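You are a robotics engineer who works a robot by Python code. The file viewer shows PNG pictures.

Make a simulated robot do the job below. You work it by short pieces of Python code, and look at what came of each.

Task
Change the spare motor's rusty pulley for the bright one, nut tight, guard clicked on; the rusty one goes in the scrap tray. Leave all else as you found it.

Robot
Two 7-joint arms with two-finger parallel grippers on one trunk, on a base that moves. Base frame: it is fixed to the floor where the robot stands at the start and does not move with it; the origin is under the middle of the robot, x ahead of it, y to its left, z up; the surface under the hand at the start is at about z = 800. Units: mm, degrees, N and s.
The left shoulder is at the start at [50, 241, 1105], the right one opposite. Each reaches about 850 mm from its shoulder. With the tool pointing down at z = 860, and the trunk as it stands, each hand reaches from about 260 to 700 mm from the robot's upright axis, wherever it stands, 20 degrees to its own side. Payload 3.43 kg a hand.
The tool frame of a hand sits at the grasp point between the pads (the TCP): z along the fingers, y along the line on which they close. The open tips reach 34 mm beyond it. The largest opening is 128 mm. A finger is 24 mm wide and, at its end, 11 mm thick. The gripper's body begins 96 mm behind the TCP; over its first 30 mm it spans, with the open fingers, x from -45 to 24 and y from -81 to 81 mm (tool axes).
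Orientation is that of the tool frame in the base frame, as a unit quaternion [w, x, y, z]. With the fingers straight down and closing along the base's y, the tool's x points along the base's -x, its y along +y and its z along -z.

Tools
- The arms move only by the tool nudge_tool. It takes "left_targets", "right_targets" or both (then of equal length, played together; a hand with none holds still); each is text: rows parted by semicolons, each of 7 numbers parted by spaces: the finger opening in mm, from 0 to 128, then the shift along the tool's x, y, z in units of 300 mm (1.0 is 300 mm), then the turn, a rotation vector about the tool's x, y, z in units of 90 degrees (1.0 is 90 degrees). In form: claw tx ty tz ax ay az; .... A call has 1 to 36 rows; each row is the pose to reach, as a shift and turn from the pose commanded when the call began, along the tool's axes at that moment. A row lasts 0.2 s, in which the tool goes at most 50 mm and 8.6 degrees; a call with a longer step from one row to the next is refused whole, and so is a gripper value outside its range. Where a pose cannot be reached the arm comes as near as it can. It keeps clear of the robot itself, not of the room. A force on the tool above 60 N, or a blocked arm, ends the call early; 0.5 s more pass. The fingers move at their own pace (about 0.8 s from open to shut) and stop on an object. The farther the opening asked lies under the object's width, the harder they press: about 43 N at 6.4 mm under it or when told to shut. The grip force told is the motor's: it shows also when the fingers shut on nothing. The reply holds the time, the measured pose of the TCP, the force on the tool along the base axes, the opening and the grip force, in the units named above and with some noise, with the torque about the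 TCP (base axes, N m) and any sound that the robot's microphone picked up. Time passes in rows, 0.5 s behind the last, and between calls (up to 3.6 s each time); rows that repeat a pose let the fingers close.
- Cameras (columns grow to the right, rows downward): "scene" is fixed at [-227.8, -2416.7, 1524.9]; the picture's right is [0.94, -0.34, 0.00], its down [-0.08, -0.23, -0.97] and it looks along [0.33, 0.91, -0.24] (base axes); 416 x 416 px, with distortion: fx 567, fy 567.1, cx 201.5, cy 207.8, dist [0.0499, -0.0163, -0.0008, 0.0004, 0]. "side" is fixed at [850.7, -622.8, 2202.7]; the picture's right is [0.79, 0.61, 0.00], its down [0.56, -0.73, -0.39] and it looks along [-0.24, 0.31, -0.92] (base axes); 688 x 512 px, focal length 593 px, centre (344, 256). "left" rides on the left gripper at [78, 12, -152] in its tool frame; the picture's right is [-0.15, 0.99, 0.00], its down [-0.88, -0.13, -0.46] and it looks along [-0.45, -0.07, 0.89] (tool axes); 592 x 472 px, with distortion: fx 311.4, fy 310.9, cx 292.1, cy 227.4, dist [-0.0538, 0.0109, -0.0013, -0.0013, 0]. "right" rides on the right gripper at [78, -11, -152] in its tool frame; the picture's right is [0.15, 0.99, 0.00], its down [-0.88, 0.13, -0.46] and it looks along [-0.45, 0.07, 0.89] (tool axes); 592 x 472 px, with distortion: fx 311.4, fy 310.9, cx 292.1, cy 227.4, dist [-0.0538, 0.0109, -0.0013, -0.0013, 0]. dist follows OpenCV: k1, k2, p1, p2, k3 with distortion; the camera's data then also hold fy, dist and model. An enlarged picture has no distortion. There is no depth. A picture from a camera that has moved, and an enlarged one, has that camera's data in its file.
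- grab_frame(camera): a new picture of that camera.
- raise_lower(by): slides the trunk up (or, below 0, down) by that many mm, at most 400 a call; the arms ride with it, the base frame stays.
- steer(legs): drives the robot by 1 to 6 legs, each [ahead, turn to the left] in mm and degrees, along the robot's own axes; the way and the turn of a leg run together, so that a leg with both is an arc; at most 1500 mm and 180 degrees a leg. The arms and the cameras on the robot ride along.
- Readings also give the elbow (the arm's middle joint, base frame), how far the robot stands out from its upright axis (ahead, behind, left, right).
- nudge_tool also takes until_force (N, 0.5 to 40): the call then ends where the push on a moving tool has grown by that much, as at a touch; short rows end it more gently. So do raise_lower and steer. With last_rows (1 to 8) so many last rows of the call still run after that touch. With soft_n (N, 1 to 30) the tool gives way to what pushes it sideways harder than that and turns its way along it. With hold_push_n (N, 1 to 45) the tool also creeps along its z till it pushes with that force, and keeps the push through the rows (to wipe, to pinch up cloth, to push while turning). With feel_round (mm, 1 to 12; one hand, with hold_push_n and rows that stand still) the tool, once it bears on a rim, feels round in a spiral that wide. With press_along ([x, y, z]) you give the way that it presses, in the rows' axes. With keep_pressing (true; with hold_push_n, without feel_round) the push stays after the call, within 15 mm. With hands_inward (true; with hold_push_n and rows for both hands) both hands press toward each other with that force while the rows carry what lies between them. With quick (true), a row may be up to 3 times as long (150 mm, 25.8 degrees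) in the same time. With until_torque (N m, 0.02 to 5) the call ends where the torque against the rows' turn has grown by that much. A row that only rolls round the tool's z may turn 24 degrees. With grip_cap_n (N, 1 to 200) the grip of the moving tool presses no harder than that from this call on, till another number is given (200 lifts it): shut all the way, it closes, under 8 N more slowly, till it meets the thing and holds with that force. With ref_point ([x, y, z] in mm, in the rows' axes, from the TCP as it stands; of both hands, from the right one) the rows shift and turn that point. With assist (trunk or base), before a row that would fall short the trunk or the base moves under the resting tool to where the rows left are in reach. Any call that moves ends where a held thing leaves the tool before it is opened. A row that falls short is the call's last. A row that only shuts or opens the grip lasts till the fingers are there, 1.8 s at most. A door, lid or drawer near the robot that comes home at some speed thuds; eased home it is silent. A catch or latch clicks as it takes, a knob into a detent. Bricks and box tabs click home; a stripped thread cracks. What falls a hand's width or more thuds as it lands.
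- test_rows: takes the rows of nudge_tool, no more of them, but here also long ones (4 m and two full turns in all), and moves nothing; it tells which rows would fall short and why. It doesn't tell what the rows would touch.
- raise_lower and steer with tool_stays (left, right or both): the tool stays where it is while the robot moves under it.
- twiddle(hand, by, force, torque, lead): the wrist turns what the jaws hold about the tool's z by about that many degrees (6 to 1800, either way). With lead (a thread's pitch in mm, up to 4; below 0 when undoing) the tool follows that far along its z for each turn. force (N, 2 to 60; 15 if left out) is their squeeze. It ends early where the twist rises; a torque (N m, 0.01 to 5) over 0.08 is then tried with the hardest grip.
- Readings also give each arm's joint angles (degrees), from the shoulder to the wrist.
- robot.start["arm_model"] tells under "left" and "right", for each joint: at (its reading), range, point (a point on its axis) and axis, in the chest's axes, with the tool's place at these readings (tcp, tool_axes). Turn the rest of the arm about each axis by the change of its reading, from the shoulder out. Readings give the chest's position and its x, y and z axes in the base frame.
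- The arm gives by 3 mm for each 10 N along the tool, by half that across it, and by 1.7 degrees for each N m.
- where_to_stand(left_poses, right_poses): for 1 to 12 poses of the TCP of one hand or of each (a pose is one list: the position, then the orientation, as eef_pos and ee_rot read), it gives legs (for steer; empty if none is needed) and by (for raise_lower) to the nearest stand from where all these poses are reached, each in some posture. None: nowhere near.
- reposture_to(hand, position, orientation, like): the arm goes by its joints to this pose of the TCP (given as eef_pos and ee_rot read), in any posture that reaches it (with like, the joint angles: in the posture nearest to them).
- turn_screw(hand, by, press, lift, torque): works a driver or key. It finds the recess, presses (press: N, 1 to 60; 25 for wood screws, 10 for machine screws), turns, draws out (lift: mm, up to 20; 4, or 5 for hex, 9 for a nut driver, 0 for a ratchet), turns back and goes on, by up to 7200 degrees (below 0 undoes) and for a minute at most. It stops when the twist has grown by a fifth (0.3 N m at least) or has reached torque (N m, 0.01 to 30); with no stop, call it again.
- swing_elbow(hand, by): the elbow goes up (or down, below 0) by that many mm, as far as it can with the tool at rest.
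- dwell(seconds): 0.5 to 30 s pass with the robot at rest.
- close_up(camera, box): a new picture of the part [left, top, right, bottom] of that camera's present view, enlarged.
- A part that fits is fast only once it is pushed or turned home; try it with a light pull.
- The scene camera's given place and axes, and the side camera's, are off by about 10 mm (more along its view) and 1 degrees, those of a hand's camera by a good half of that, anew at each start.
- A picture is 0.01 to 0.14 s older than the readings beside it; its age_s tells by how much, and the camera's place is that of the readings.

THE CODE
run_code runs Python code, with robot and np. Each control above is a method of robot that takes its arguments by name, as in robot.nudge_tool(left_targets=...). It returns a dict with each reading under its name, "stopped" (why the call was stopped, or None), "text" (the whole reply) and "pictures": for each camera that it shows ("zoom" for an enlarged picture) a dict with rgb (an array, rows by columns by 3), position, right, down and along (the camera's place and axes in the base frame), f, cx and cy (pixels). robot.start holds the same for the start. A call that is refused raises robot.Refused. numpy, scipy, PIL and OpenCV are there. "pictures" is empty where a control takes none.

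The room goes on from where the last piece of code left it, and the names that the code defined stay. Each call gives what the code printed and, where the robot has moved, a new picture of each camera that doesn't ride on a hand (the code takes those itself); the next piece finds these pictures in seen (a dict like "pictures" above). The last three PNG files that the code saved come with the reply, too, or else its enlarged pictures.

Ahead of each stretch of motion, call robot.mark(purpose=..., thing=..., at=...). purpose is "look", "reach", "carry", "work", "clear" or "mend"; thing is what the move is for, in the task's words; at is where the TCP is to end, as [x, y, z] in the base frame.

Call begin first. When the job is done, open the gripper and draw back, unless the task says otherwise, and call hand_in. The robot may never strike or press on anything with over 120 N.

Request:
begin()

```text
The code runs in /workdir/runs/start0.
t: 0.0
left_eef_pos: [371.7, 236.9, 1132.9]
left_ee_rot: [-0.001, -0.001, 1.0, -0.001]
left_force: [0.0, -0.3, 0.0]
left_wrist_torque: [0.02, 0.02, -0.01]
left_gripper_width: 127.8
left_gripper_force: 0.1
left_joint angles: [129.6, 49.1, -90.2, 101.6, 123.3, -112.6, 59.4]
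left_elbow: [219.5, 462.2, 1242.4]
right_eef_pos: [420.6, -130.4, 1055.6]
right_ee_rot: [0.0, 0.001, 1.0, 0.001]
right_force: [0.5, -0.3, -0.4]
right_wrist_torque: [0.03, 0.0, 0.02]
right_gripper_width: 128.2
right_gripper_force: 0.1
right_joint angles: [100.1, 30.4, -67.9, 98.1, -76.3, 115.2, -107.4]
right_elbow: [321.6, -381.5, 1163.7]
trunk travel left (down, up): [-276.0, 125.0]
robot x, y, heading: [0.8, 0.7, 0.0]
stands out: [465.0, 280.0, 525.0, 450.0]
chest position: [-0.9, 0.3, 1105.0]
chest axes: [[1.0, 0.0, 0.0], [0.0, 1.0, 0.0], [0.0, 0.0, 1.0]]
at 0 s; pictures: scene, side
```

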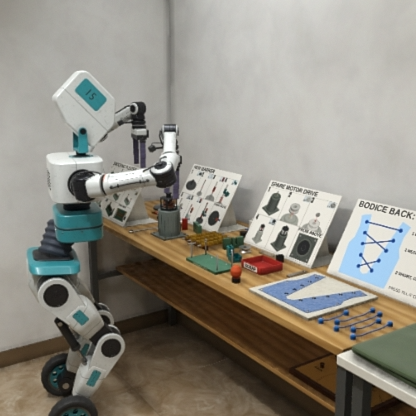

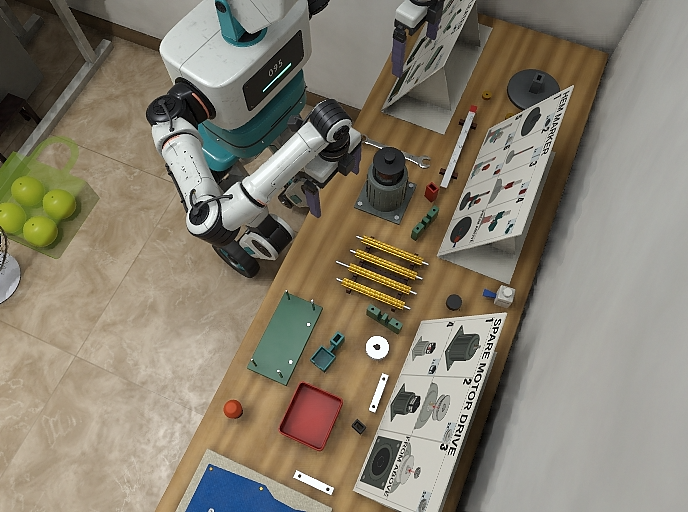

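```python
from PIL import Image
def save(p,name):
    Image.fromarray(np.asarray(p['rgb']).astype('uint8')).save(name)
r=robot.close_up(camera='side',box=[350,310,510,512]); save(r['pictures']['zoom'],'a.png')
print(r['text'])
r=robot.close_up(camera='scene',box=[240,172,345,277]); save(r['pictures']['zoom'],'b.png')
r=robot.close_up(camera='side',box=[335,125,450,240]); save(r['pictures']['zoom'],'c.png')
print({k:(v if k!='rgb' else v.shape) for k,v in r['pictures']['zoom'].items()})
print(robot.start.keys())
print(robot.start['arm_model'])
```

```text
2.53 times; it has an f, cx and cy of its own
{'position': array([ 850.7, -622.8, 2202.7]), 'right': array([0.7928, 0.6095, 0.    ]), 'down': array([ 0.5609, -0.7295, -0.3913]), 'along': array([-0.2385,  0.3102, -0.9202]), 'f': 2638.2, 'cx': 128.1, 'cy': 583.2, 'age_s': 0.051, 'rgb': (512, 688, 3)}
dict_keys(['stopped', 'text', 't', 'left_eef_pos', 'left_ee_rot', 'left_force', 'left_wrist_torque', 'left_gripper_width', 'left_gripper_force', 'left_joint angles', 'left_elbow', 'right_eef_pos', 'right_ee_rot', 'right_force', 'right_wrist_torque', 'right_gripper_width', 'right_gripper_force', 'right_joint angles', 'right_elbow', 'trunk travel left (down, up)', 'robot x, y, heading', 'stands out', 'chest position', 'chest axes', 'pictures', 'arm_model'])
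{'left': {'at': [129.61, 49.14, -90.22, 101.57, 123.29, -112.61, 59.36], 'range': [[-66.0, 170.0], [-23.0, 147.0], [-147.0, 147.0], [2.0, 144.0], [-164.0, 164.0], [-115.0, 115.0], [-172.0, 172.0]], 'point': [[50.0, 176.7, 0.0], [50.0, 241.1, 0.0], [96.9, 311.5, 38.8], [218.0, 462.5, 138.9], [275.5, 398.6, 186.0], [371.8, 236.9, 264.7], [371.8, 236.8, 209.7]], 'axis': [[0.0, -1.0, 0.0], [-0.6375, 0.0, 0.7704], [-0.504, -0.7563, -0.4171], [0.6352, 0.0025, -0.7723], [-0.4722, 0.7926, -0.3858], [-0.8595, -0.5111, 0.002], [0.0009, 0.0023, 1.0]], 'slides': [False, False, False, False, False, False, False], 'tcp': [371.6, 236.4, 28.7], 'tool_axes': [[-1.0, -0.0017, 0.0009], [-0.0017, 1.0, -0.0023], [-0.0009, -0.0023, -1.0]]}, 'right': {'at': [100.12, 30.36, -67.94, 98.14, -76.31, 115.16, -107.36], 'range': [[-66.0, 170.0], [-23.0, 147.0], [-147.0, 147.0], [2.0, 144.0], [-164.0, 164.0], [-115.0, 115.0], [-172.0, 172.0]], 'point': [[50.0, -176.8, 0.0], [50.0, -241.2, 0.0], [129.0, -288.2, 14.1], [321.2, -381.8, 56.0], [365.2, -306.7, 101.2], [420.4, -130.6, 188.1], [420.4, -130.6, 133.1]], 'axis': [[0.0, -1.0, 0.0], [0.1757, 0.0, -0.9844], [0.8495, -0.5054, 0.1516], [-0.3497, -0.3241, 0.879], [0.2709, 0.8632, 0.426], [-0.9541, 0.2994, -0.0001], [0.0003, 0.0009, -1.0]], 'slides': [False, False, False, False, False, False, False], 'tcp': [420.5, -130.4, -47.9], 'tool_axes': [[-1.0, 0.001, -0.0003], [0.001, 1.0, 0.0009], [0.0003, 0.0009, -1.0]]}}
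at 0 s; pictures: a.png, b.png, c.png
```

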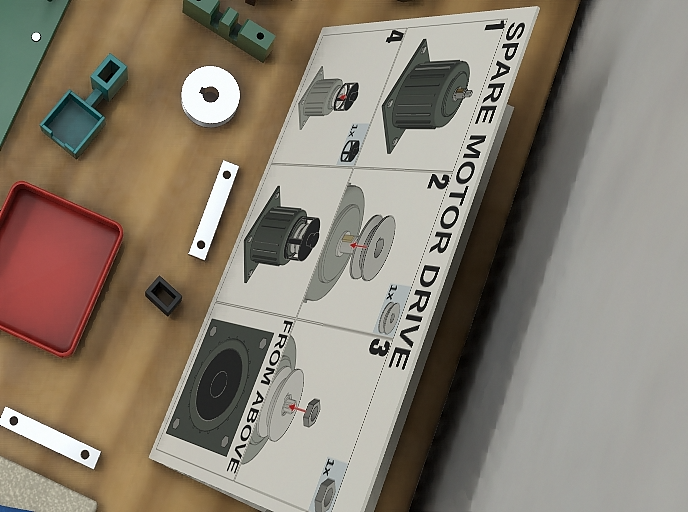

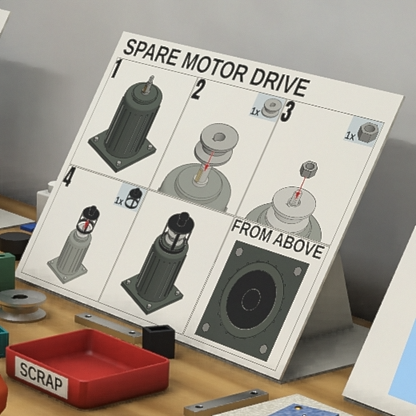

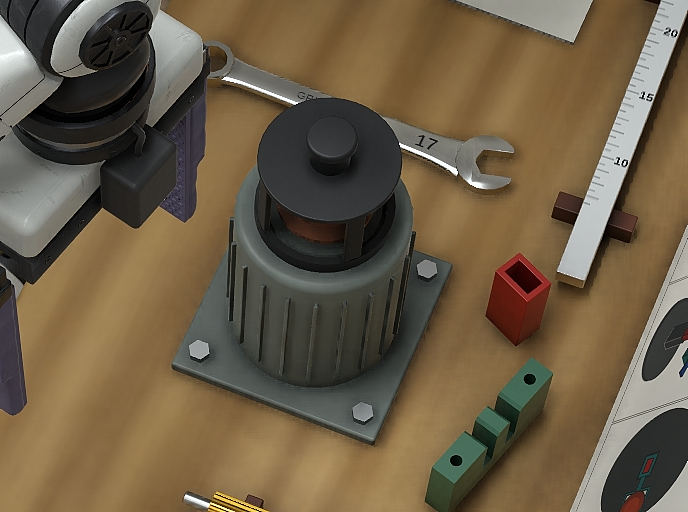

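```python
r=robot.close_up(camera='scene',box=[135,180,205,250]); save(r['pictures']['zoom'],'a.png'); zs_motor=r['pictures']['zoom']
r=robot.grab_frame(camera='right'); save(r['pictures']['right'],'b.png'); R0=r['pictures']['right']
print({k:(v if k!='rgb' else v.shape) for k,v in R0.items()})
r=robot.grab_frame(camera='left'); save(r['pictures']['left'],'c.png'); L0=r['pictures']['left']
for c in ('scene','side'):
    print({k:(v if k!='rgb' else v.shape) for k,v in robot.start['pictures'][c].items()})
```

```text
{'position': array([ 343.7, -140.4, 1208. ]), 'right': array([-0.1445,  0.9895,  0.0013]), 'down': array([0.8811, 0.128 , 0.4553]), 'along': array([ 0.4504,  0.067 , -0.8903]), 'f': 311.4, 'cx': 292.1, 'cy': 227.4, 'fy': 310.9, 'dist': array([-0.0538,  0.0109, -0.0013, -0.0013,  0.    ]), 'model': 'radial', 'age_s': 0.024, 'rgb': (472, 592, 3)}
{'position': array([ -227.8, -2416.7,  1524.9]), 'right': array([ 0.9421, -0.3354,  0.    ]), 'down': array([-0.0803, -0.2255, -0.9709]), 'along': array([ 0.3257,  0.9147, -0.2394]), 'f': 567.0, 'cx': 201.5, 'cy': 207.8, 'fy': 567.1, 'dist': array([ 0.0499, -0.0163, -0.0008,  0.0004,  0.    ]), 'model': 'radial', 'age_s': 0.029, 'rgb': (416, 416, 3)}
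{'position': array([ 850.7, -622.8, 2202.7]), 'right': array([0.7928, 0.6095, 0.    ]), 'down': array([ 0.5609, -0.7295, -0.3913]), 'along': array([-0.2385,  0.3102, -0.9202]), 'f': 592.6, 'cx': 344.0, 'cy': 256.0, 'age_s': 0.051, 'rgb': (512, 688, 3)}
at 0 s; pictures: a.png, b.png, c.png
```

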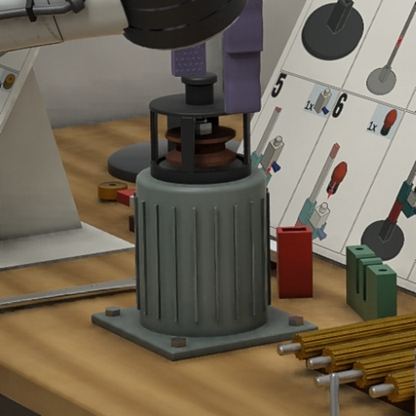

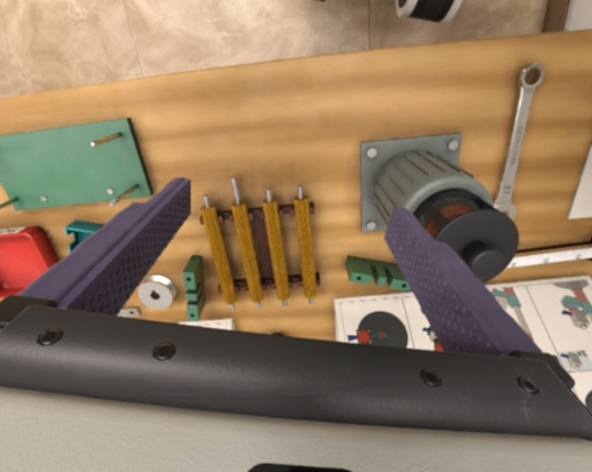

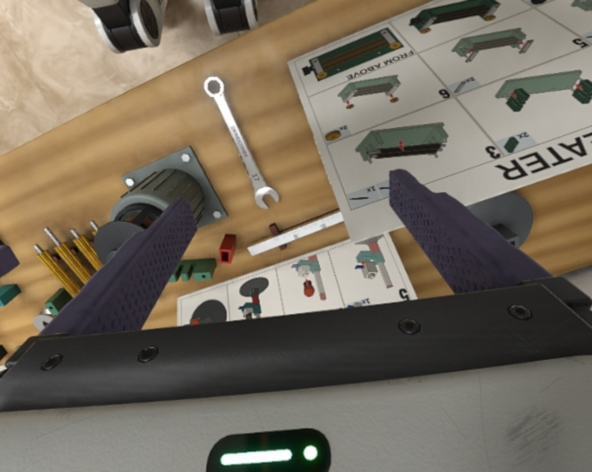

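```python
r=robot.close_up(camera='side',box=[395,370,480,440]); Image.fromarray(r['pictures']['zoom']['rgb']).rotate(105,expand=True,resample=Image.BICUBIC).save('a.png')
r=robot.close_up(camera='side',box=[395,315,500,395]); Image.fromarray(r['pictures']['zoom']['rgb']).rotate(105,expand=True,resample=Image.BICUBIC).save('b.png')
r=robot.close_up(camera='side',box=[335,315,420,380]); save(r['pictures']['zoom'],'c.png'); zs_pul=r['pictures']['zoom']
```

```text
at 0 s; pictures: a.png, b.png, c.png
```

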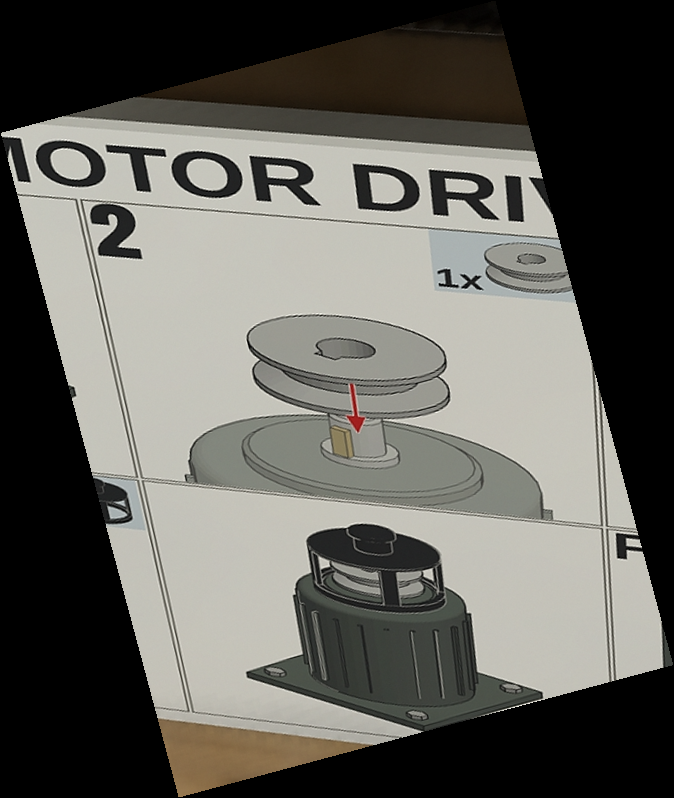

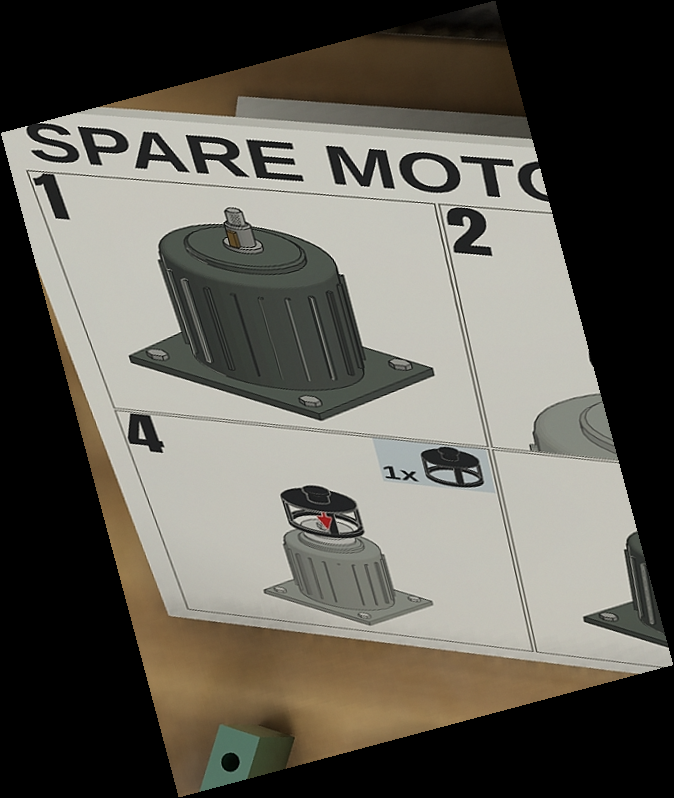

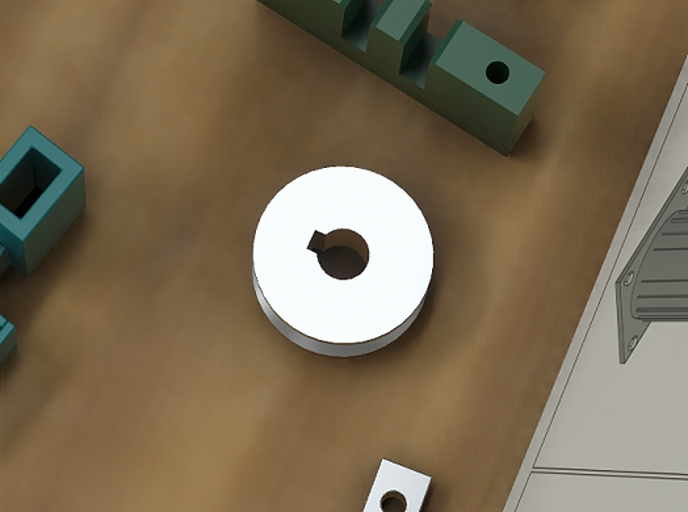

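```python
import cv2
from scipy.spatial.transform import Rotation as Rot
np.set_printoptions(precision=2,suppress=True,linewidth=160)
def ray(p,u,v):
    fy=p.get('fy',p['f'])
    if 'dist' in p and p['dist'] is not None:
        K=np.array([[p['f'],0,p['cx']],[0,fy,p['cy']],[0,0,1.]])
        x,y=cv2.undistortPoints(np.array([[[u,v]]],float),K,np.array(p['dist'],float))[0,0]
    else:
        x,y=(u-p['cx'])/p['f'],(v-p['cy'])/fy
    d=np.array(p['along'])+x*np.array(p['right'])+y*np.array(p['down'])
    return np.array(p['position'],float),d/np.linalg.norm(d)
def onz(p,u,v,z):
    o,d=ray(p,u,v); return o+d*(z-o[2])/d[2]
def tri(obs):
    A=np.zeros((3,3));b=np.zeros(3);rs=[ray(*o) for o in obs]
    for o,d in rs:
        M=np.eye(3)-np.outer(d,d);A+=M;b+=M@o
    X=np.linalg.solve(A,b)
    return X,np.array([np.linalg.norm(np.cross(X-o,d)) for o,d in rs])
def proj(p,X):
    X=np.atleast_2d(X)-np.array(p['position'])
    z=X@np.array(p['along']);x=X@np.array(p['right'])/z;y=X@np.array(p['down'])/z
    if 'dist' in p and p['dist'] is not None:
        k1,k2,p1,p2,k3=p['dist'];r2=x*x+y*y;g=1+k1*r2+k2*r2*r2+k3*r2**3
        x,y=x*g+2*p1*x*y+p2*(r2+2*x*x),y*g+p1*(r2+2*y*y)+2*p2*x*y
    return np.stack([p['cx']+p['f']*x,p['cy']+p.get('fy',p['f'])*y],1)
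def zoom(cam,box,name=None):
    r=robot.close_up(camera=cam,box=[int(round(b)) for b in box]); p=r['pictures']['zoom']
    if name: save(p,name)
    return p
zR_m=zoom('right',[340,120,540,290],'a.png')
zL_s=zoom('left',[150,65,335,215],'b.png')
zL_m=zoom('left',[80,135,250,275],'c.png')
```

```text
at 0 s; pictures: a.png, b.png, c.png
```

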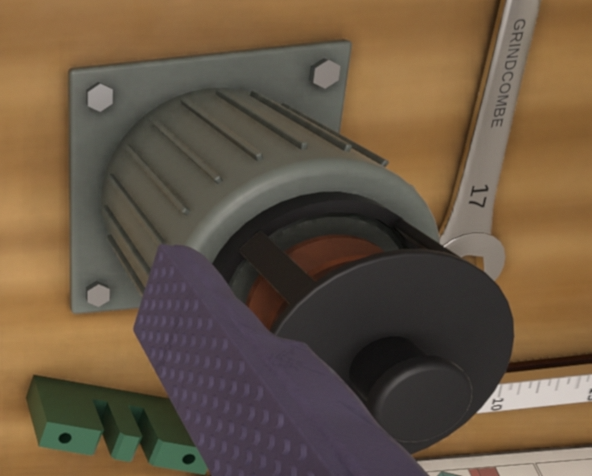

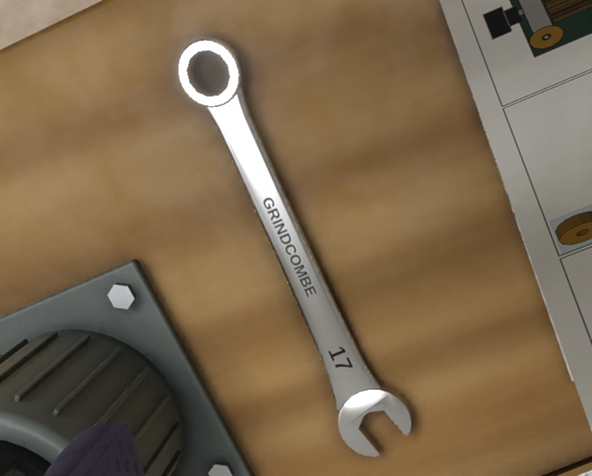

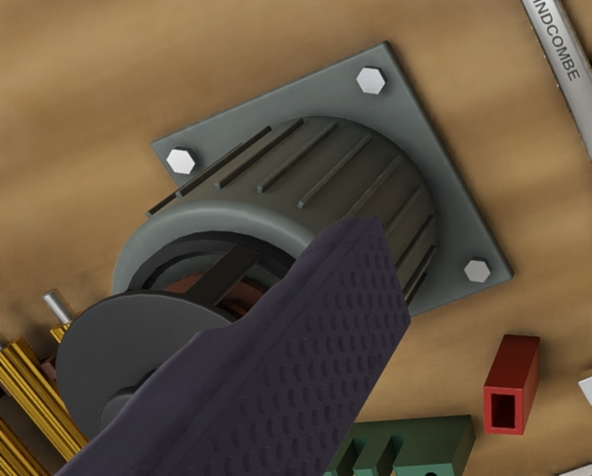

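```python
zS_m=zoom('side',[335,125,450,240])
print('A',tri([(zR_m,99,97),(zL_m,181,161)]),tri([(zR_m,99,97),(zL_m,181,161),(zS_m,199,349),(zs_motor,178,339)]))
print('B',tri([(zR_m,326,74),(zL_m,371,80)]))
print('C',tri([(zR_m,98,295),(zS_m,362,411)]))
print('D',tri([(zL_m,477,270),(zS_m,427,269)]))
print('knob',tri([(zR_m,422,397),(zS_m,332,137),(zs_motor,200,76)]))
zL_ring=zoom('left',[190,65,240,105],'a.png')
zR_s=zoom('right',[420,50,592,235],'b.png')
zs_sp=zoom('scene',[100,195,170,265],'c.png')
```

```text
A (array([416.38, -29.12, 822.18]), array([4.4, 4.4])) (array([429.12, -25.41, 795.35]), array([ 5.39, 20.77, 22.51, 23.96]))
B (array([391.97,  70.79, 820.95]), array([3.99, 3.99]))
C (array([530.37,  11.85, 805.18]), array([7.97, 7.97]))
D (array([499.05, 103.44, 822.87]), array([14.94, 14.94]))
knob (array([475.02,  61.16, 970.93]), array([ 1.81, 17.01, 18.64]))
at 0 s; pictures: a.png, b.png, c.png
```

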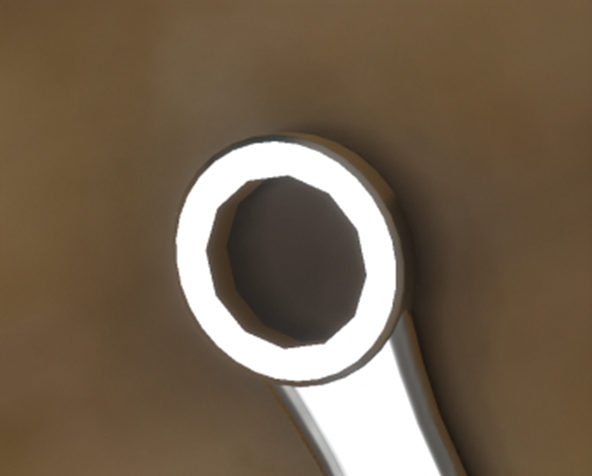

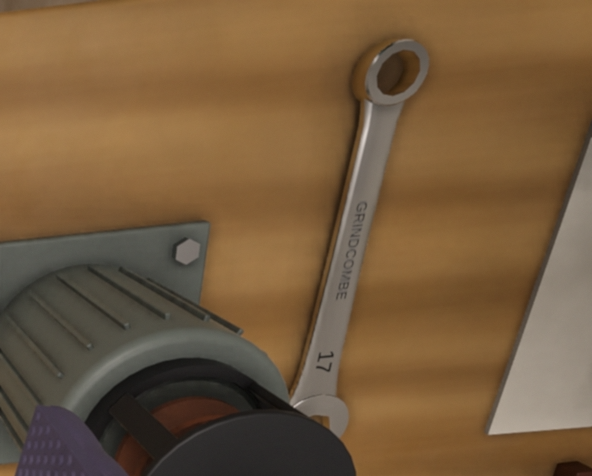

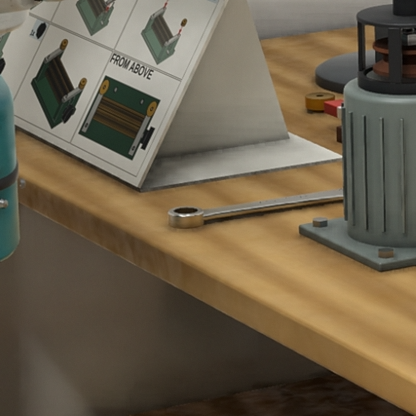

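```python
zR_f1=zoom('right',[130,160,230,240],'a.png')
zR_f2=zoom('right',[355,185,455,265],'b.png')
zs_f=zoom('scene',[125,140,195,210],'c.png')
```

```text
at 0 s; pictures: a.png, b.png, c.png
```

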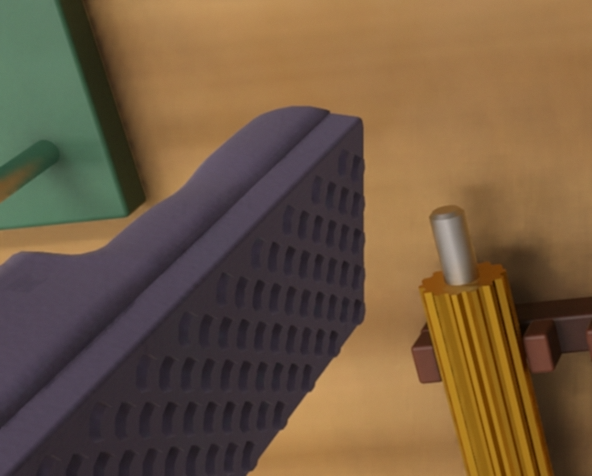

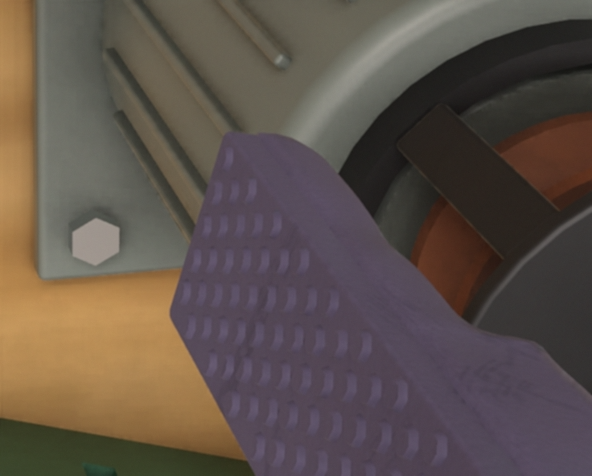

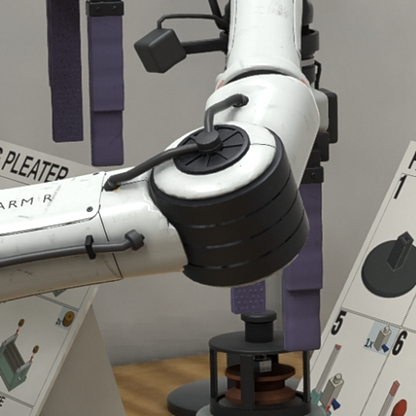

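```python
zL_f1=zoom('left',[130,175,230,255],'a.png')
zL_f2=zoom('left',[355,150,455,230],'b.png')
zS_f=zoom('side',[270,135,385,225],'c.png')
```

```text
at 0 s; pictures: a.png, b.png, c.png
```

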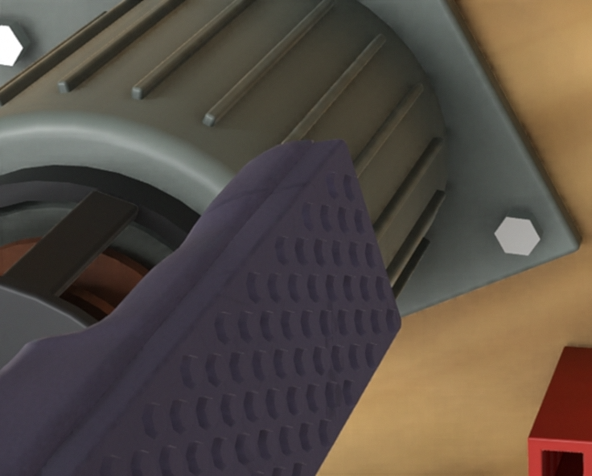

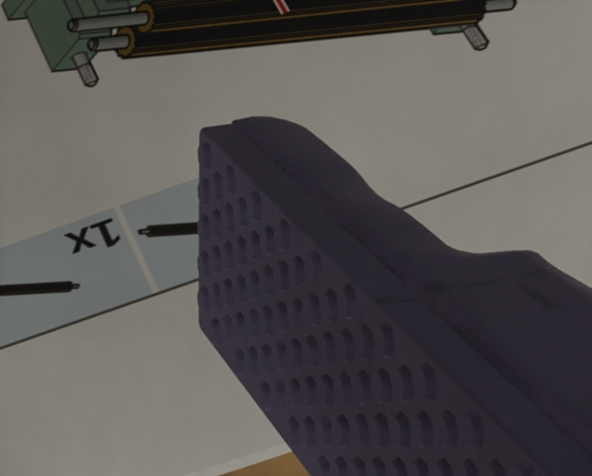

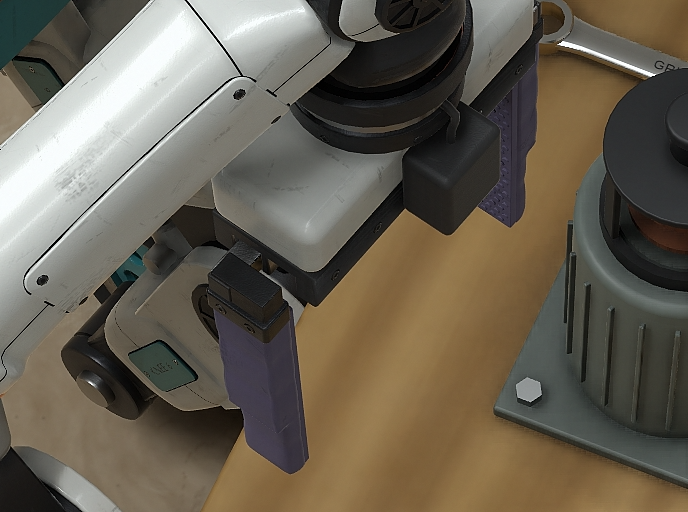

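```python
from scipy.optimize import least_squares
def q2R(q): return Rot.from_quat([q[1],q[2],q[3],q[0]]).as_matrix()
def R2q(R):
    q=Rot.from_matrix(R).as_quat(); return [float(q[3]),float(q[0]),float(q[1]),float(q[2])]
def pose(r,h): return np.array(r[h+'_eef_pos'],float),q2R(r[h+'_ee_rot'])
def tp(r,h,v):
    p,R=pose(r,h); return p+R@np.array(v,float)
CAM={c:np.zeros(6) for c in ('scene','side','left','right')}
def corr(p,cam,d=None):
    d=CAM[cam] if d is None else d
    M=np.stack([p['right'],p['down'],p['along']],1).astype(float)
    M2=M@Rot.from_rotvec(np.radians(d[3:])).as_matrix()
    q=dict(p); q['position']=np.array(p['position'])+M@d[:3]; q['right'],q['down'],q['along']=M2.T
    return q
S0=robot.start
KN=[] # known points: pic, cam, X, u, v, sigma_mm
for pic,cam,h,v,u_,v_ in [(zR_f1,'right','right',(12,-64,34),362,119),(zR_f1,'right','right',(-12,-64,34),364,318),(zR_f2,'right','right',(12,64,34),226,133),(zR_f2,'right','right',(-12,64,34),170,314),
  (zL_f1,'left','left',(12,-64,34),344,141),(zL_f1,'left','left',(-12,-64,34),401,323),(zL_f2,'left','left',(12,64,34),201,128),(zL_f2,'left','left',(-12,64,34),200,325),
  (zS_f,'side','right',(-12,64,34),511,227),(zS_f,'side','right',(-12,-64,34),308,461),
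  (zs_f,'scene','right',(0,64,34),250,313.5),(zs_f,'scene','left',(0,64,34),68,141.5),(zs_f,'scene','left',(0,-73,34),108,165.5),(zs_f,'scene','right',(0,-73,34),304,350)]:
    X=tp(S0,h,v); KN.append((pic,cam,X,u_,v_,0.5 if cam==h else 1.5))
    print(cam,h,v,proj(pic,X)[0],(u_,v_))
zS_sp=zoom('side',[340,110,455,196],'a.png')
zR_p=zoom('right',[110,245,230,340],'b.png')
zR_g=zoom('right',[0,105,200,305],'c.png')
```

```text
right right (12, -64, 34) [359.58  71.37] (362, 119)
right right (-12, -64, 34) [359.88 277.25] (364, 318)
right right (12, 64, 34) [207.43  89.48] (226, 133)
right right (-12, 64, 34) [148.25 277.67] (170, 314)
left left (12, -64, 34) [368.48 152.93] (344, 141)
left left (-12, -64, 34) [428.12 340.25] (401, 323)
left left (12, 64, 34) [204.21 138.86] (201, 128)
left left (-12, 64, 34) [205.04 340.78] (200, 325)
side right (-12, 64, 34) [457.21 246.24] (511, 227)
side right (-12, -64, 34) [257.97 471.46] (308, 461)
scene right (0, 64, 34) [213.63 275.42] (250, 313.5)
scene left (0, 64, 34) [ 34.24 102.94] (68, 141.5)
scene left (0, -73, 34) [ 73.07 127.66] (108, 165.5)
scene right (0, -73, 34) [266.22 313.3 ] (304, 350)
at 0 s; pictures: a.png, b.png, c.png
```

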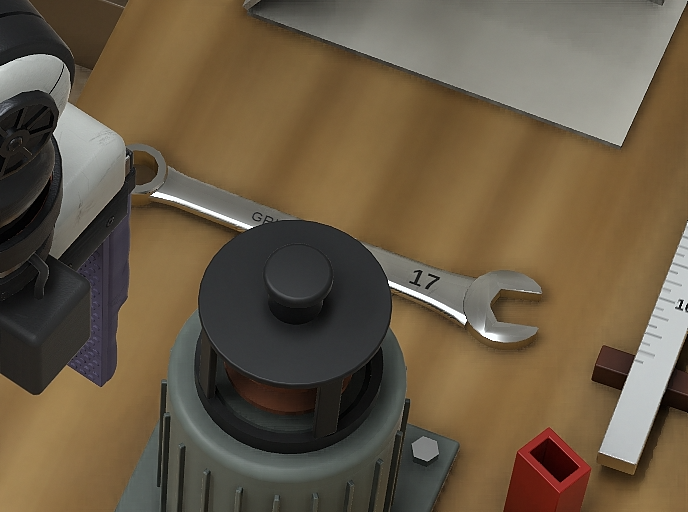

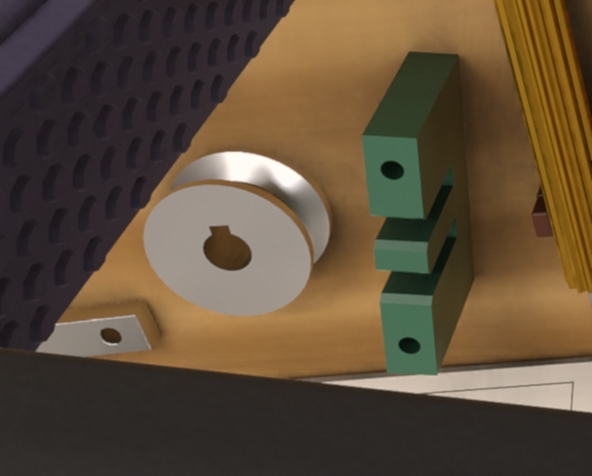

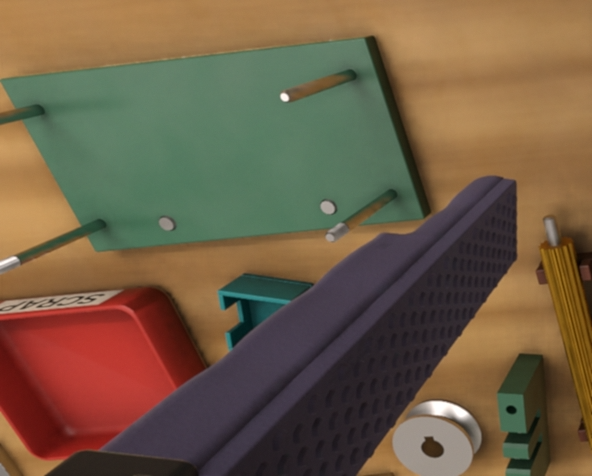

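```python
zS_g=zoom('side',[220,280,450,455],'a.png')
zs_g=zoom('scene',[180,205,290,315],'b.png')
zs_p=zoom('scene',[205,215,275,285],'c.png')
```

```text
at 0 s; pictures: a.png, b.png, c.png
```

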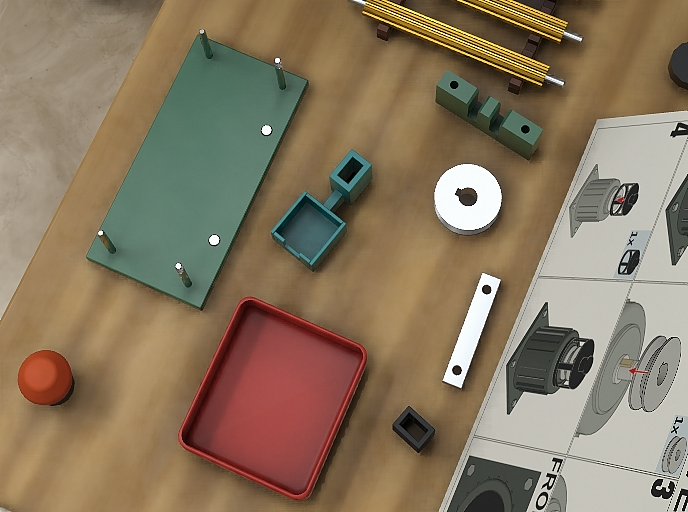

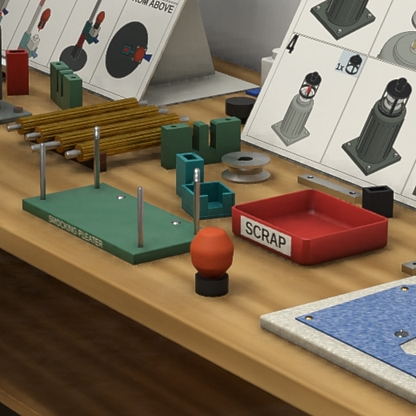

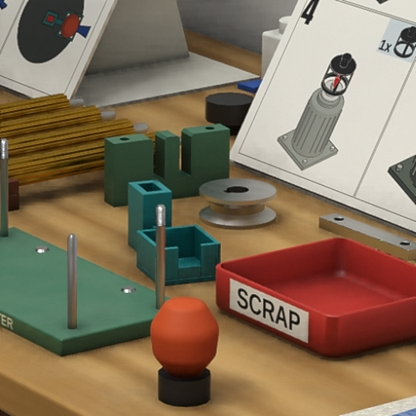

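```python
OB={
'A':[(zR_m,'right',99.5,97),(zL_m,'left',181,161),(zS_m,'side',199,349),(zs_motor,'scene',178,339)],
'B':[(zR_m,'right',326,74),(zL_m,'left',371,80),(zs_motor,'scene',113,308.5)],
'C':[(zR_f2,'right',96,242),(zS_m,'side',362,411),(zs_motor,'scene',296,317.5)],
'D':[(zL_f1,'left',517,236),(zS_m,'side',427,269)],
'knob':[(zR_m,'right',422,398),(zS_m,'side',332,137),(zs_motor,'scene',200,76)],
'ring':[(zL_ring,'left',286,262),(zR_s,'right',398,73),(zs_sp,'scene',186,211),(zS_sp,'side',142,168)],
'pul':[(zR_p,'right',227.5,250),(zs_pul,'side',343,254),(zs_p,'scene',237,189)],
'gh1':[(zR_p,'right',392,170),(zS_g,'side',454,85),(zs_p,'scene',127,139.5)],
'gh2':[(zR_p,'right',409,345.5),(zs_pul,'side',497.5,72.5),(zs_p,'scene',204,129)],
'w1':[(zR_g,'right',328,207),(zS_g,'side',266,130.5),(zs_p,'scene',42,250)],
'w2':[(zR_g,'right',166.5,224),(zS_g,'side',214,240),(zs_p,'scene',128,290)],
'bar':[(zR_p,'right',111,336),(zs_pul,'side',393,502),(zs_p,'scene',339,218.5)],
'red':[(zL_m,'left',503.5,410),(zS_m,'side',521,274),(zs_motor,'scene',294,229)],
'jaw1':[(zL_s,'left',378,456),(zS_sp,'side',538,329)],
'jaw2':[(zL_s,'left',405,435),(zS_sp,'side',542,291)],
}
PT={}
def bundle(verbose=True):
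    cams=list(CAM);names=list(OB)
    x0=np.concatenate([CAM[c] for c in cams]+[tri([(corr(p,c),u,v) for p,c,u,v in OB[n]])[0] for n in names])
    def res(x):
        D={c:x[6*i:6*i+6] for i,c in enumerate(cams)};out=[]
        for c in cams:
            s=np.array([10,10,15,1,1,1.])*(1 if c in('scene','side') else .55)
            out+=list(D[c]/s)
        for pic,c,X,u,v,s in KN:
            q=corr(pic,c,D[c]);d=(X-q['position'])@q['along']
            out+=list((proj(q,X)[0]-[u,v])/q['f']*d/s)
        for j,n in enumerate(names):
            X=x[24+3*j:27+3*j]
            for pic,c,u,v in OB[n]:
                q=corr(pic,c,D[c]);d=(X-q['position'])@q['along']
                out+=list((proj(q,X)[0]-[u,v])/q['f']*d/0.6)
        return np.array(out)
    s=least_squares(res,x0,loss='soft_l1')
    cov=np.linalg.inv(s.jac.T@s.jac);sd=np.sqrt(np.diag(cov))
    for i,c in enumerate(cams):
        CAM[c]=s.x[6*i:6*i+6]
        if verbose: print(c,CAM[c],sd[6*i:6*i+6])
    for j,n in enumerate(names):
        PT[n]=s.x[24+3*j:27+3*j]
        if verbose: print(n,PT[n],sd[24+3*j:27+3*j],tri([(corr(p,c),u,v) for p,c,u,v in OB[n]])[1])
    if verbose: print('known',s.fun[24:24+2*len(KN)])
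bundle()
```

```text
scene [-3.15 10.06 33.58  0.88 -0.6   0.16] [ 6.72  8.94 12.7   0.22  0.16  0.28]
side [-2.87  2.07 12.92 -0.14 -0.77  0.09] [6.83 6.06 6.29 0.26 0.29 0.2 ]
left [ 0.71  1.19  3.73 -0.01  0.26 -0.07] [1.06 1.12 0.83 0.27 0.25 0.21]
right [-0.07 -3.    1.88  0.48 -0.33  0.25] [1.03 1.31 0.79 0.35 0.25 0.14]
A [417.36 -29.57 813.16] [1.3  1.06 1.76] [0.27 0.21 0.1  0.2 ]
B [392.76  71.13 812.98] [1.31 1.15 1.73] [0.21 0.24 0.09]
C [517.79  -4.43 813.77] [1.45 1.13 1.87] [0.38 0.34 0.18]
D [493.12  95.51 813.67] [1.46 1.22 2.09] [0.11 0.11]
knob [455.07  32.92 999.67] [0.93 1.05 1.21] [1.05 0.27 0.88]
ring [301.62 138.83 810.77] [1.34 1.22 1.8 ] [0.26 0.21 0.37 0.59]
pul [ 682.68 -311.83  820.23] [1.99 1.83 2.2 ] [0.43 0.47 0.41]
gh1 [ 622.7  -250.59  845.82] [1.68 1.44 1.88] [0.44 0.68 0.99]
gh2 [ 689.5  -245.55  846.01] [1.9  1.54 2.13] [1.2  1.79 2.64]
w1 [ 517.39 -366.45  810.86] [1.62 1.9  1.76] [0.21 0.28 0.18]
w2 [ 541.49 -462.82  810.73] [1.78 2.38 1.87] [0.27 0.07 0.22]
bar [ 737.95 -360.17  807.26] [2.23 2.13 2.43] [0.22 0.23 0.4 ]
red [549.82 103.32 855.88] [1.46 1.24 1.85] [0.36 0.99 0.82]
jaw1 [496.5  180.23 808.38] [1.56 1.33 2.25] [0.24 0.24]
jaw2 [486.5  196.96 809.41] [1.56 1.34 2.27] [0.2 0.2]
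known [ 0.73 -0.76  0.53  0.68 -0.43 -1.22 -1.13  0.6  -0.43 -0.71  0.6   1.5  -0.2  -1.24  0.1   0.79 -0.46  0.42  0.17 -1.2   0.07 -0.43  0.4  -0.36 -0.06 -0.32
 -0.21 -0.02]
at 0 s; pictures: none, as the robot has not moved
```

```python
M=np.array([455.2,33.1])
def onvert(p,u,v,c):
    o,d=ray(p,u,v); n=np.array([c[0]-o[0],c[1]-o[1],0]);n/=np.linalg.norm(n)
    X=o+d*((np.array([c[0],c[1],0])-o)@n)/(d@n); t=np.array([n[1],-n[0],0])
    return np.array([(X-np.array([c[0],c[1],0]))@t,X[2]])
q=corr(zs_motor,'scene')
for n,u,v in [('knobL',181,79),('knobR',218,79),('knobcapbot',181,83),('neckL',185,98),('neckR',214,98),('plateL',149,103),('plateLb',149,107),('ringL',150,164),('ringR',251,166),('ringLb',150,175),('pulL',166,132),('pulR',235,133),('pul2L',166,156),('nutL',194,121),('nutR',213,131),('motL',136,185),('motR',266,185)]:
    print(n,onvert(q,u,v,M))
q=corr(zs_pul,'side')
for u,v in [(253,255),(433,255),(343,166),(343,343),(318,258),(369,251),(316,230),(307,249),(326,235),(317,253)]:
    print(onz(q,u,v,820.2)-PT['pul'])
# rectified top view of the table
def rect(p,c,half,z,s):
    n=int(2*half[0]*s),int(2*half[1]*s)
    ii,jj=np.meshgrid(np.arange(n[0]),np.arange(n[1]),indexing='ij')
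    X=np.stack([c[0]+half[0]-ii/s,c[1]+half[1]-jj/s,np.full(ii.shape,z)],-1).reshape(-1,3)
    uv=proj(p,X).reshape(n[0],n[1],2).astype('float32')
    return cv2.remap(np.ascontiguousarray(p['rgb']),uv[...,0],uv[...,1],cv2.INTER_CUBIC)
zt=zoom('side',[150,60,600,500])
im=rect(corr(zt,'side'),(550,-170),(320,480),801,1.0)
for x in range(300,900,100): cv2.line(im,(0,870-x),(20,870-x),(255,255,0),1);cv2.putText(im,str(x),(22,874-x),0,.4,(255,255,0))
for y in range(-600,400,100): cv2.line(im,(310-y,620),(310-y,640),(255,255,0),1);cv2.putText(im,str(y),(300-y,615),0,.4,(255,255,0))
Image.fromarray(im).save('a.png')
```

```text
knobL [-14.   997.85]
knobR [ 14.05 997.36]
knobcapbot [-14.06 994.75]
neckL [-11.25 983.06]
neckR [ 10.76 982.67]
plateL [-38.63 979.67]
plateLb [-38.7  976.56]
ringL [-38.89 932.11]
ringR [ 38.09 929.08]
ringLb [-39.08 923.5 ]
pulL [-26.2  956.88]
pulR [ 26.28 955.13]
pul2L [-26.58 938.14]
nutL [ -4.76 965.06]
nutR [  9.55 957.  ]
motL [-49.91 915.86]
motR [ 49.35 913.93]
[-20.61 -16.84  -0.03]
[22.   15.96 -0.03]
[-15.56  21.52  -0.03]
[ 16.54 -21.82  -0.03]
[-4.68 -5.73 -0.03]
[ 6.13  5.28 -0.03]
[-10.25   0.77  -0.03]
[-8.92 -5.53 -0.03]
[-6.97  1.37 -0.03]
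[-5.82 -4.69 -0.03]
at 0 s; pictures: a.png
```

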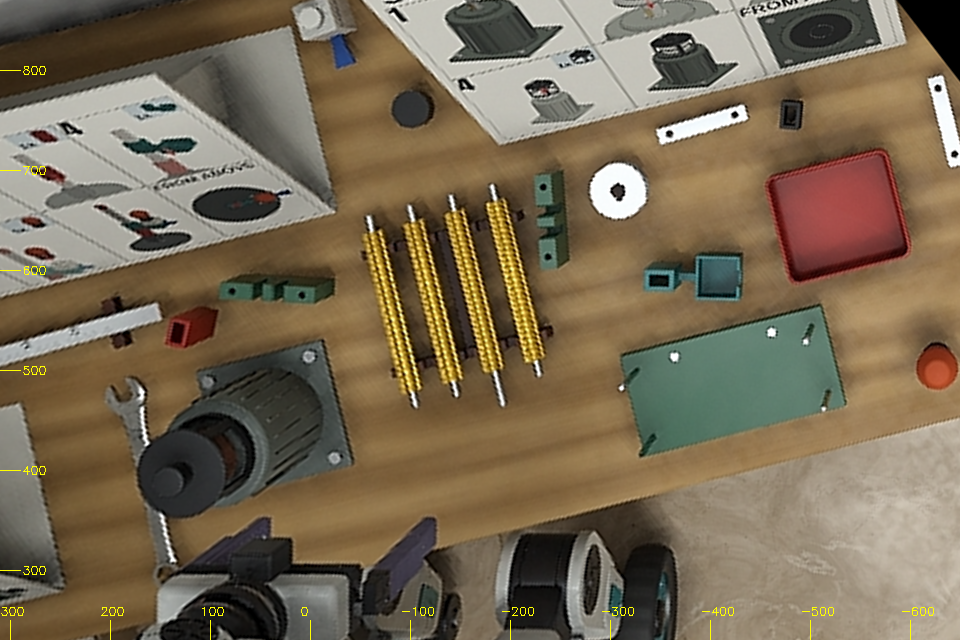

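```python
RD=np.diag([-1.,1,-1])
def Rz(a): return Rot.from_euler('z',a,degrees=True).as_matrix()
def down(a): return Rz(a)@RD
def P7(p,a): return [float(v) for v in p]+R2q(down(a))
rp=[P7((455,33,1090),14),P7((455,33,975),14),P7((410,-150,895),14),P7((650,-530,845),14),P7((683,-312,838),14)]
lp=[P7((455,33,992),0),P7((455,33,1050),0),P7((400,165,836),14)]
print(robot.where_to_stand(left_poses=lp,right_poses=rp)['text'])
for i in range(3):
    r=robot.grab_frame(camera='right');print(r.keys(),r['pictures']['right']['position'],r['pictures']['right']['along'].tolist())
z1=zoom('scene',[10,230,200,416],'a.png')
z2=zoom('side',[360,0,520,140],'b.png')
z3=zoom('scene',[90,140,180,230],'c.png')
```

```text
legs: [[0.0, -45.0], [212.1, 0.0], [0.0, 60.0]]
by: 0.0
dict_keys(['stopped', 'text', 'taken', 'pictures']) [ 343.7 -140.4 1208. ] [0.4504, 0.067, -0.8903]
dict_keys(['stopped', 'text', 'taken', 'pictures']) [ 343.7 -140.4 1208. ] [0.4504, 0.067, -0.8903]
dict_keys(['stopped', 'text', 'taken', 'pictures']) [ 343.7 -140.4 1208. ] [0.4504, 0.067, -0.8903]
at 0 s; pictures: scene, side, a.png, b.png, c.png
```

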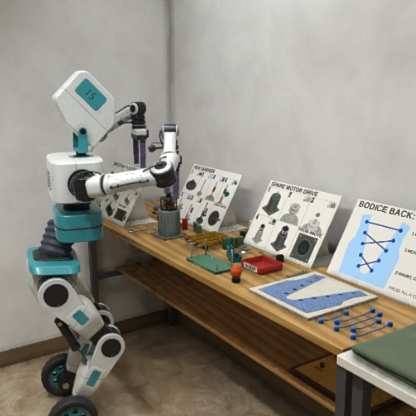

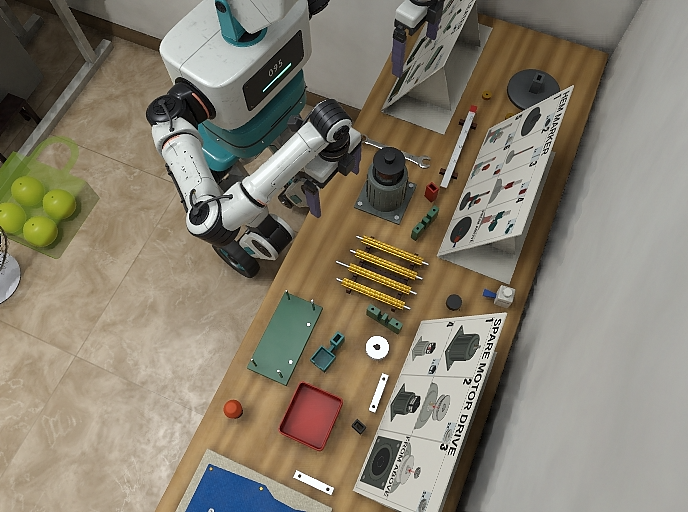

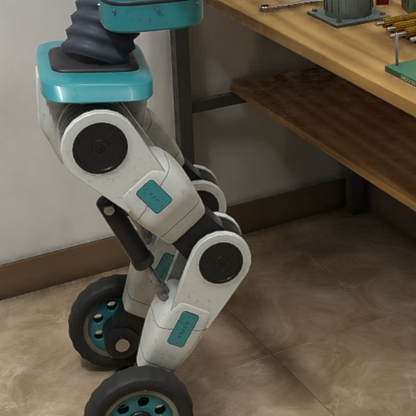

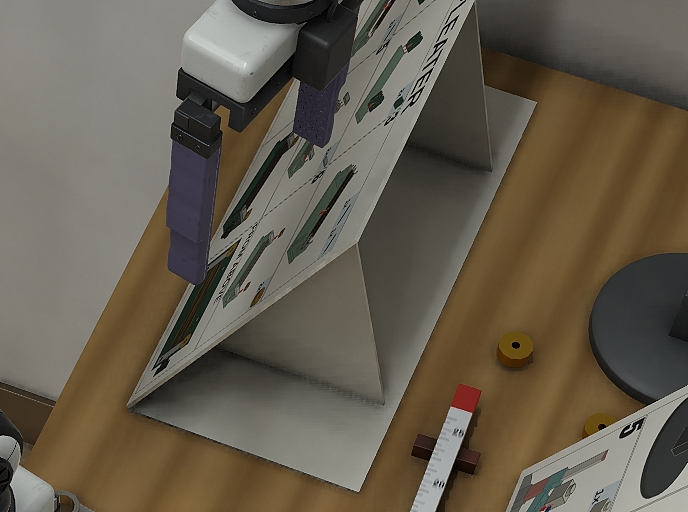

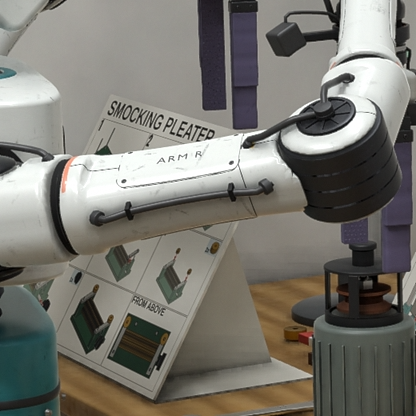

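```python
AM=robot.start['arm_model']
def fk(h,q,full=False):
    m=AM[h];R=np.eye(3);t=np.zeros(3);pts=[]
    for i in range(7):
        a=np.array(m['axis'][i]);a=a/np.linalg.norm(a);p=np.array(m['point'][i])
        pts.append(R@p+t)
        Ri=cv2.Rodrigues(a*np.radians(q[i]-m['at'][i]))[0]
        t=t+R@(p-Ri@p);R=R@Ri
    P=R@np.array(m['tcp'])+t;RR=R@np.array(m['tool_axes']).T
    return (P,RR,np.array(pts)) if full else (P,RR)
def ik(h,P,R,base,q0=None):
    Rb=Rz(base[2]);c=np.array([base[0],base[1],base[3]])
    P=Rb.T@(np.array(P,float)-c);R=Rb.T@R
    rg=np.array(AM[h]['range']);q0=np.clip(np.array(AM[h]['at'] if q0 is None else q0,float),rg[:,0]+.5,rg[:,1]-.5)
    def f(q):
        p,r=fk(h,q)
        return np.concatenate([p-P,300*cv2.Rodrigues(R.T@r)[0].ravel(),0.003*(q-q0),0.05*np.maximum(0,15-np.minimum(q-rg[:,0],rg[:,1]-q))])
    s=least_squares(f,q0,bounds=(rg[:,0],rg[:,1]),max_nfev=60)
    return s.x,np.linalg.norm(s.fun[:6]),Rb@fk(h,s.x,True)[2][3]+c
print(tri([(corr(z2,'side'),360,243),(corr(z3,'scene'),268,140)]))
for base in [(79,10,14,1105),(79,10,14,1150),(100,7,8,1150)]:
    print(base)
    for h,ps in (('right',[((455,33,1090),14),((455,33,975),14),((410,-150,895),14),((645,-520,845),14),((683,-312,838),14)]),('left',[((455,33,992),0),((455,33,1060),0),((400,165,836),14)])):
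        for p,a in ps:
            q,e,el=ik(h,p,down(a),base);print(h,p,q.round(0),round(e,1),el.round(0))
```

```text
(array([ 427.67,  281.4 , 1063.37]), array([5.35, 5.35]))
(79, 10, 14, 1105)
right (455, 33, 1090) [ 122.   25.  -87.   99.  -58.  100. -102.] 0.0 [ 450. -261. 1261.]
right (455, 33, 975) [ 99.  26. -80. 111. -77. 100. -94.] 0.0 [ 489. -260. 1154.]
right (410, -150, 895) [  82.   67.  -75.  143.  -85.   97. -104.] 0.0 [ 388. -447. 1091.]
right (645, -520, 845) [ 130.   80. -143.   82.  -90.   76. -172.] 75.5 [ 319. -491. 1136.]
right (683, -312, 838) [  86.   62.  -90.   75.  -91.   86. -167.] 0.0 [ 407. -430. 1094.]
left (455, 33, 992) [112.   2. -91.  89. 112. -90.  73.] 0.0 [ 351.  315. 1223.]
left (455, 33, 1060) [118.   1. -87.  83. 117. -97.  70.] 0.0 [ 338.  307. 1252.]
left (400, 165, 836) [ 102.   26. -109.  119.   93.  -73.   91.] 0.0 [ 314.  440. 1158.]
(79, 10, 14, 1150)
right (455, 33, 1090) [107.  25. -77. 105. -69. 105. -95.] 0.0 [ 480. -254. 1241.]
right (455, 33, 975) [ 90.  27. -79. 113. -85. 100. -93.] 0.0 [ 493. -260. 1155.]
right (410, -150, 895) [  76.   67.  -80.  143.  -96.   92. -105.] 0.0 [ 384. -449. 1121.]
right (645, -520, 845) [ 120.   79. -140.   80.  -90.   68. -172.] 73.2 [ 327. -488. 1173.]
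right (683, -312, 838) [  82.   61.  -93.   73.  -91.   80. -167.] 0.0 [ 410. -426. 1126.]
left (455, 33, 992) [ 114.    1. -101.   92.  114.  -80.   73.] 0.0 [ 349.  311. 1273.]
left (455, 33, 1060) [114.   1. -90.  87. 114. -92.  72.] 0.0 [ 346.  313. 1279.]
left (400, 165, 836) [  96.   25. -111.  117.   86.  -71.   92.] 0.0 [ 321.  438. 1171.]
(100, 7, 8, 1150)
right (455, 33, 1090) [112.  18. -81. 102. -66. 100. -98.] 0.0 [ 469. -261. 1265.]
right (455, 33, 975) [ 96.  19. -85. 111. -82.  95. -94.] 0.0 [ 489. -264. 1183.]
right (410, -150, 895) [  75.   58.  -79.  141.  -96.   95. -103.] 0.0 [ 393. -449. 1106.]
right (645, -520, 845) [ 106.   73. -126.   80.  -90.   69. -172.] 67.4 [ 329. -499. 1169.]
right (683, -312, 838) [  83.   54.  -94.   73.  -91.   80. -166.] 0.0 [ 413. -433. 1126.]
left (455, 33, 992) [ 115.    9. -101.  103.  113.  -79.   81.] 0.0 [ 391.  322. 1278.]
left (455, 33, 1060) [115.  10. -90.  98. 115. -91.  80.] 0.0 [ 388.  326. 1282.]
left (400, 165, 836) [  92.   35. -109.  127.   80.  -75.   99.] 0.0 [ 355.  451. 1152.]
at 0 s; pictures: none, as the robot has not moved
```

```python
def show(r,hs=('left','right')):
    global LAST
    LAST=r
    for l in r['text'].split('\n'):
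        if l.startswith('chest axes') or l.startswith('stands out'): continue
        if any(l.startswith(h+'_') for h in ('left','right') if h not in hs): continue
        print(l)
robot.mark(purpose='reach',thing='guard',at=[488,-19,1056])
r=robot.steer(legs=[[50,14]]);show(r);S1=r
print(r['pictures'].keys())
R1=robot.grab_frame(camera='right')['pictures']['right'];save(R1,'a.png')
uv=proj(corr(R1,'right'),[455,33,990])[0];print(uv)
zR1=zoom('right',[uv[0]-90,uv[1]-100,uv[0]+90,uv[1]+60],'b.png')
```

```text
t: 1.6
left_eef_pos: [351.8, 325.4, 1132.9]
left_ee_rot: [-0.001, -0.123, 0.992, -0.001]
left_force: [-0.7, -0.1, 0.1]
left_wrist_torque: [0.0, -0.01, -0.01]
left_gripper_width: 127.8
left_gripper_force: 0.1
left_joint angles: [129.6, 49.2, -90.2, 101.6, 123.4, -112.6, 59.5]
left_elbow: [148.9, 506.8, 1245.6]
right_eef_pos: [491.2, -18.5, 1057.1]
right_ee_rot: [0.0, -0.122, 0.992, 0.0]
right_force: [-0.4, -0.5, -1.1]
right_wrist_torque: [0.02, 0.03, -0.03]
right_gripper_width: 128.2
right_gripper_force: 0.1
right_joint angles: [100.1, 30.4, -67.9, 98.2, -76.4, 115.1, -107.4]
right_elbow: [453.1, -286.2, 1160.0]
trunk travel left (down, up): [-276.0, 125.0]
robot x, y, heading: [47.4, 0.8, 13.9]
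chest position: [50.1, 6.6, 1103.7]
dict_keys([])
[378.72 178.  ]
at 2 s; pictures: scene, side, a.png, b.png
```

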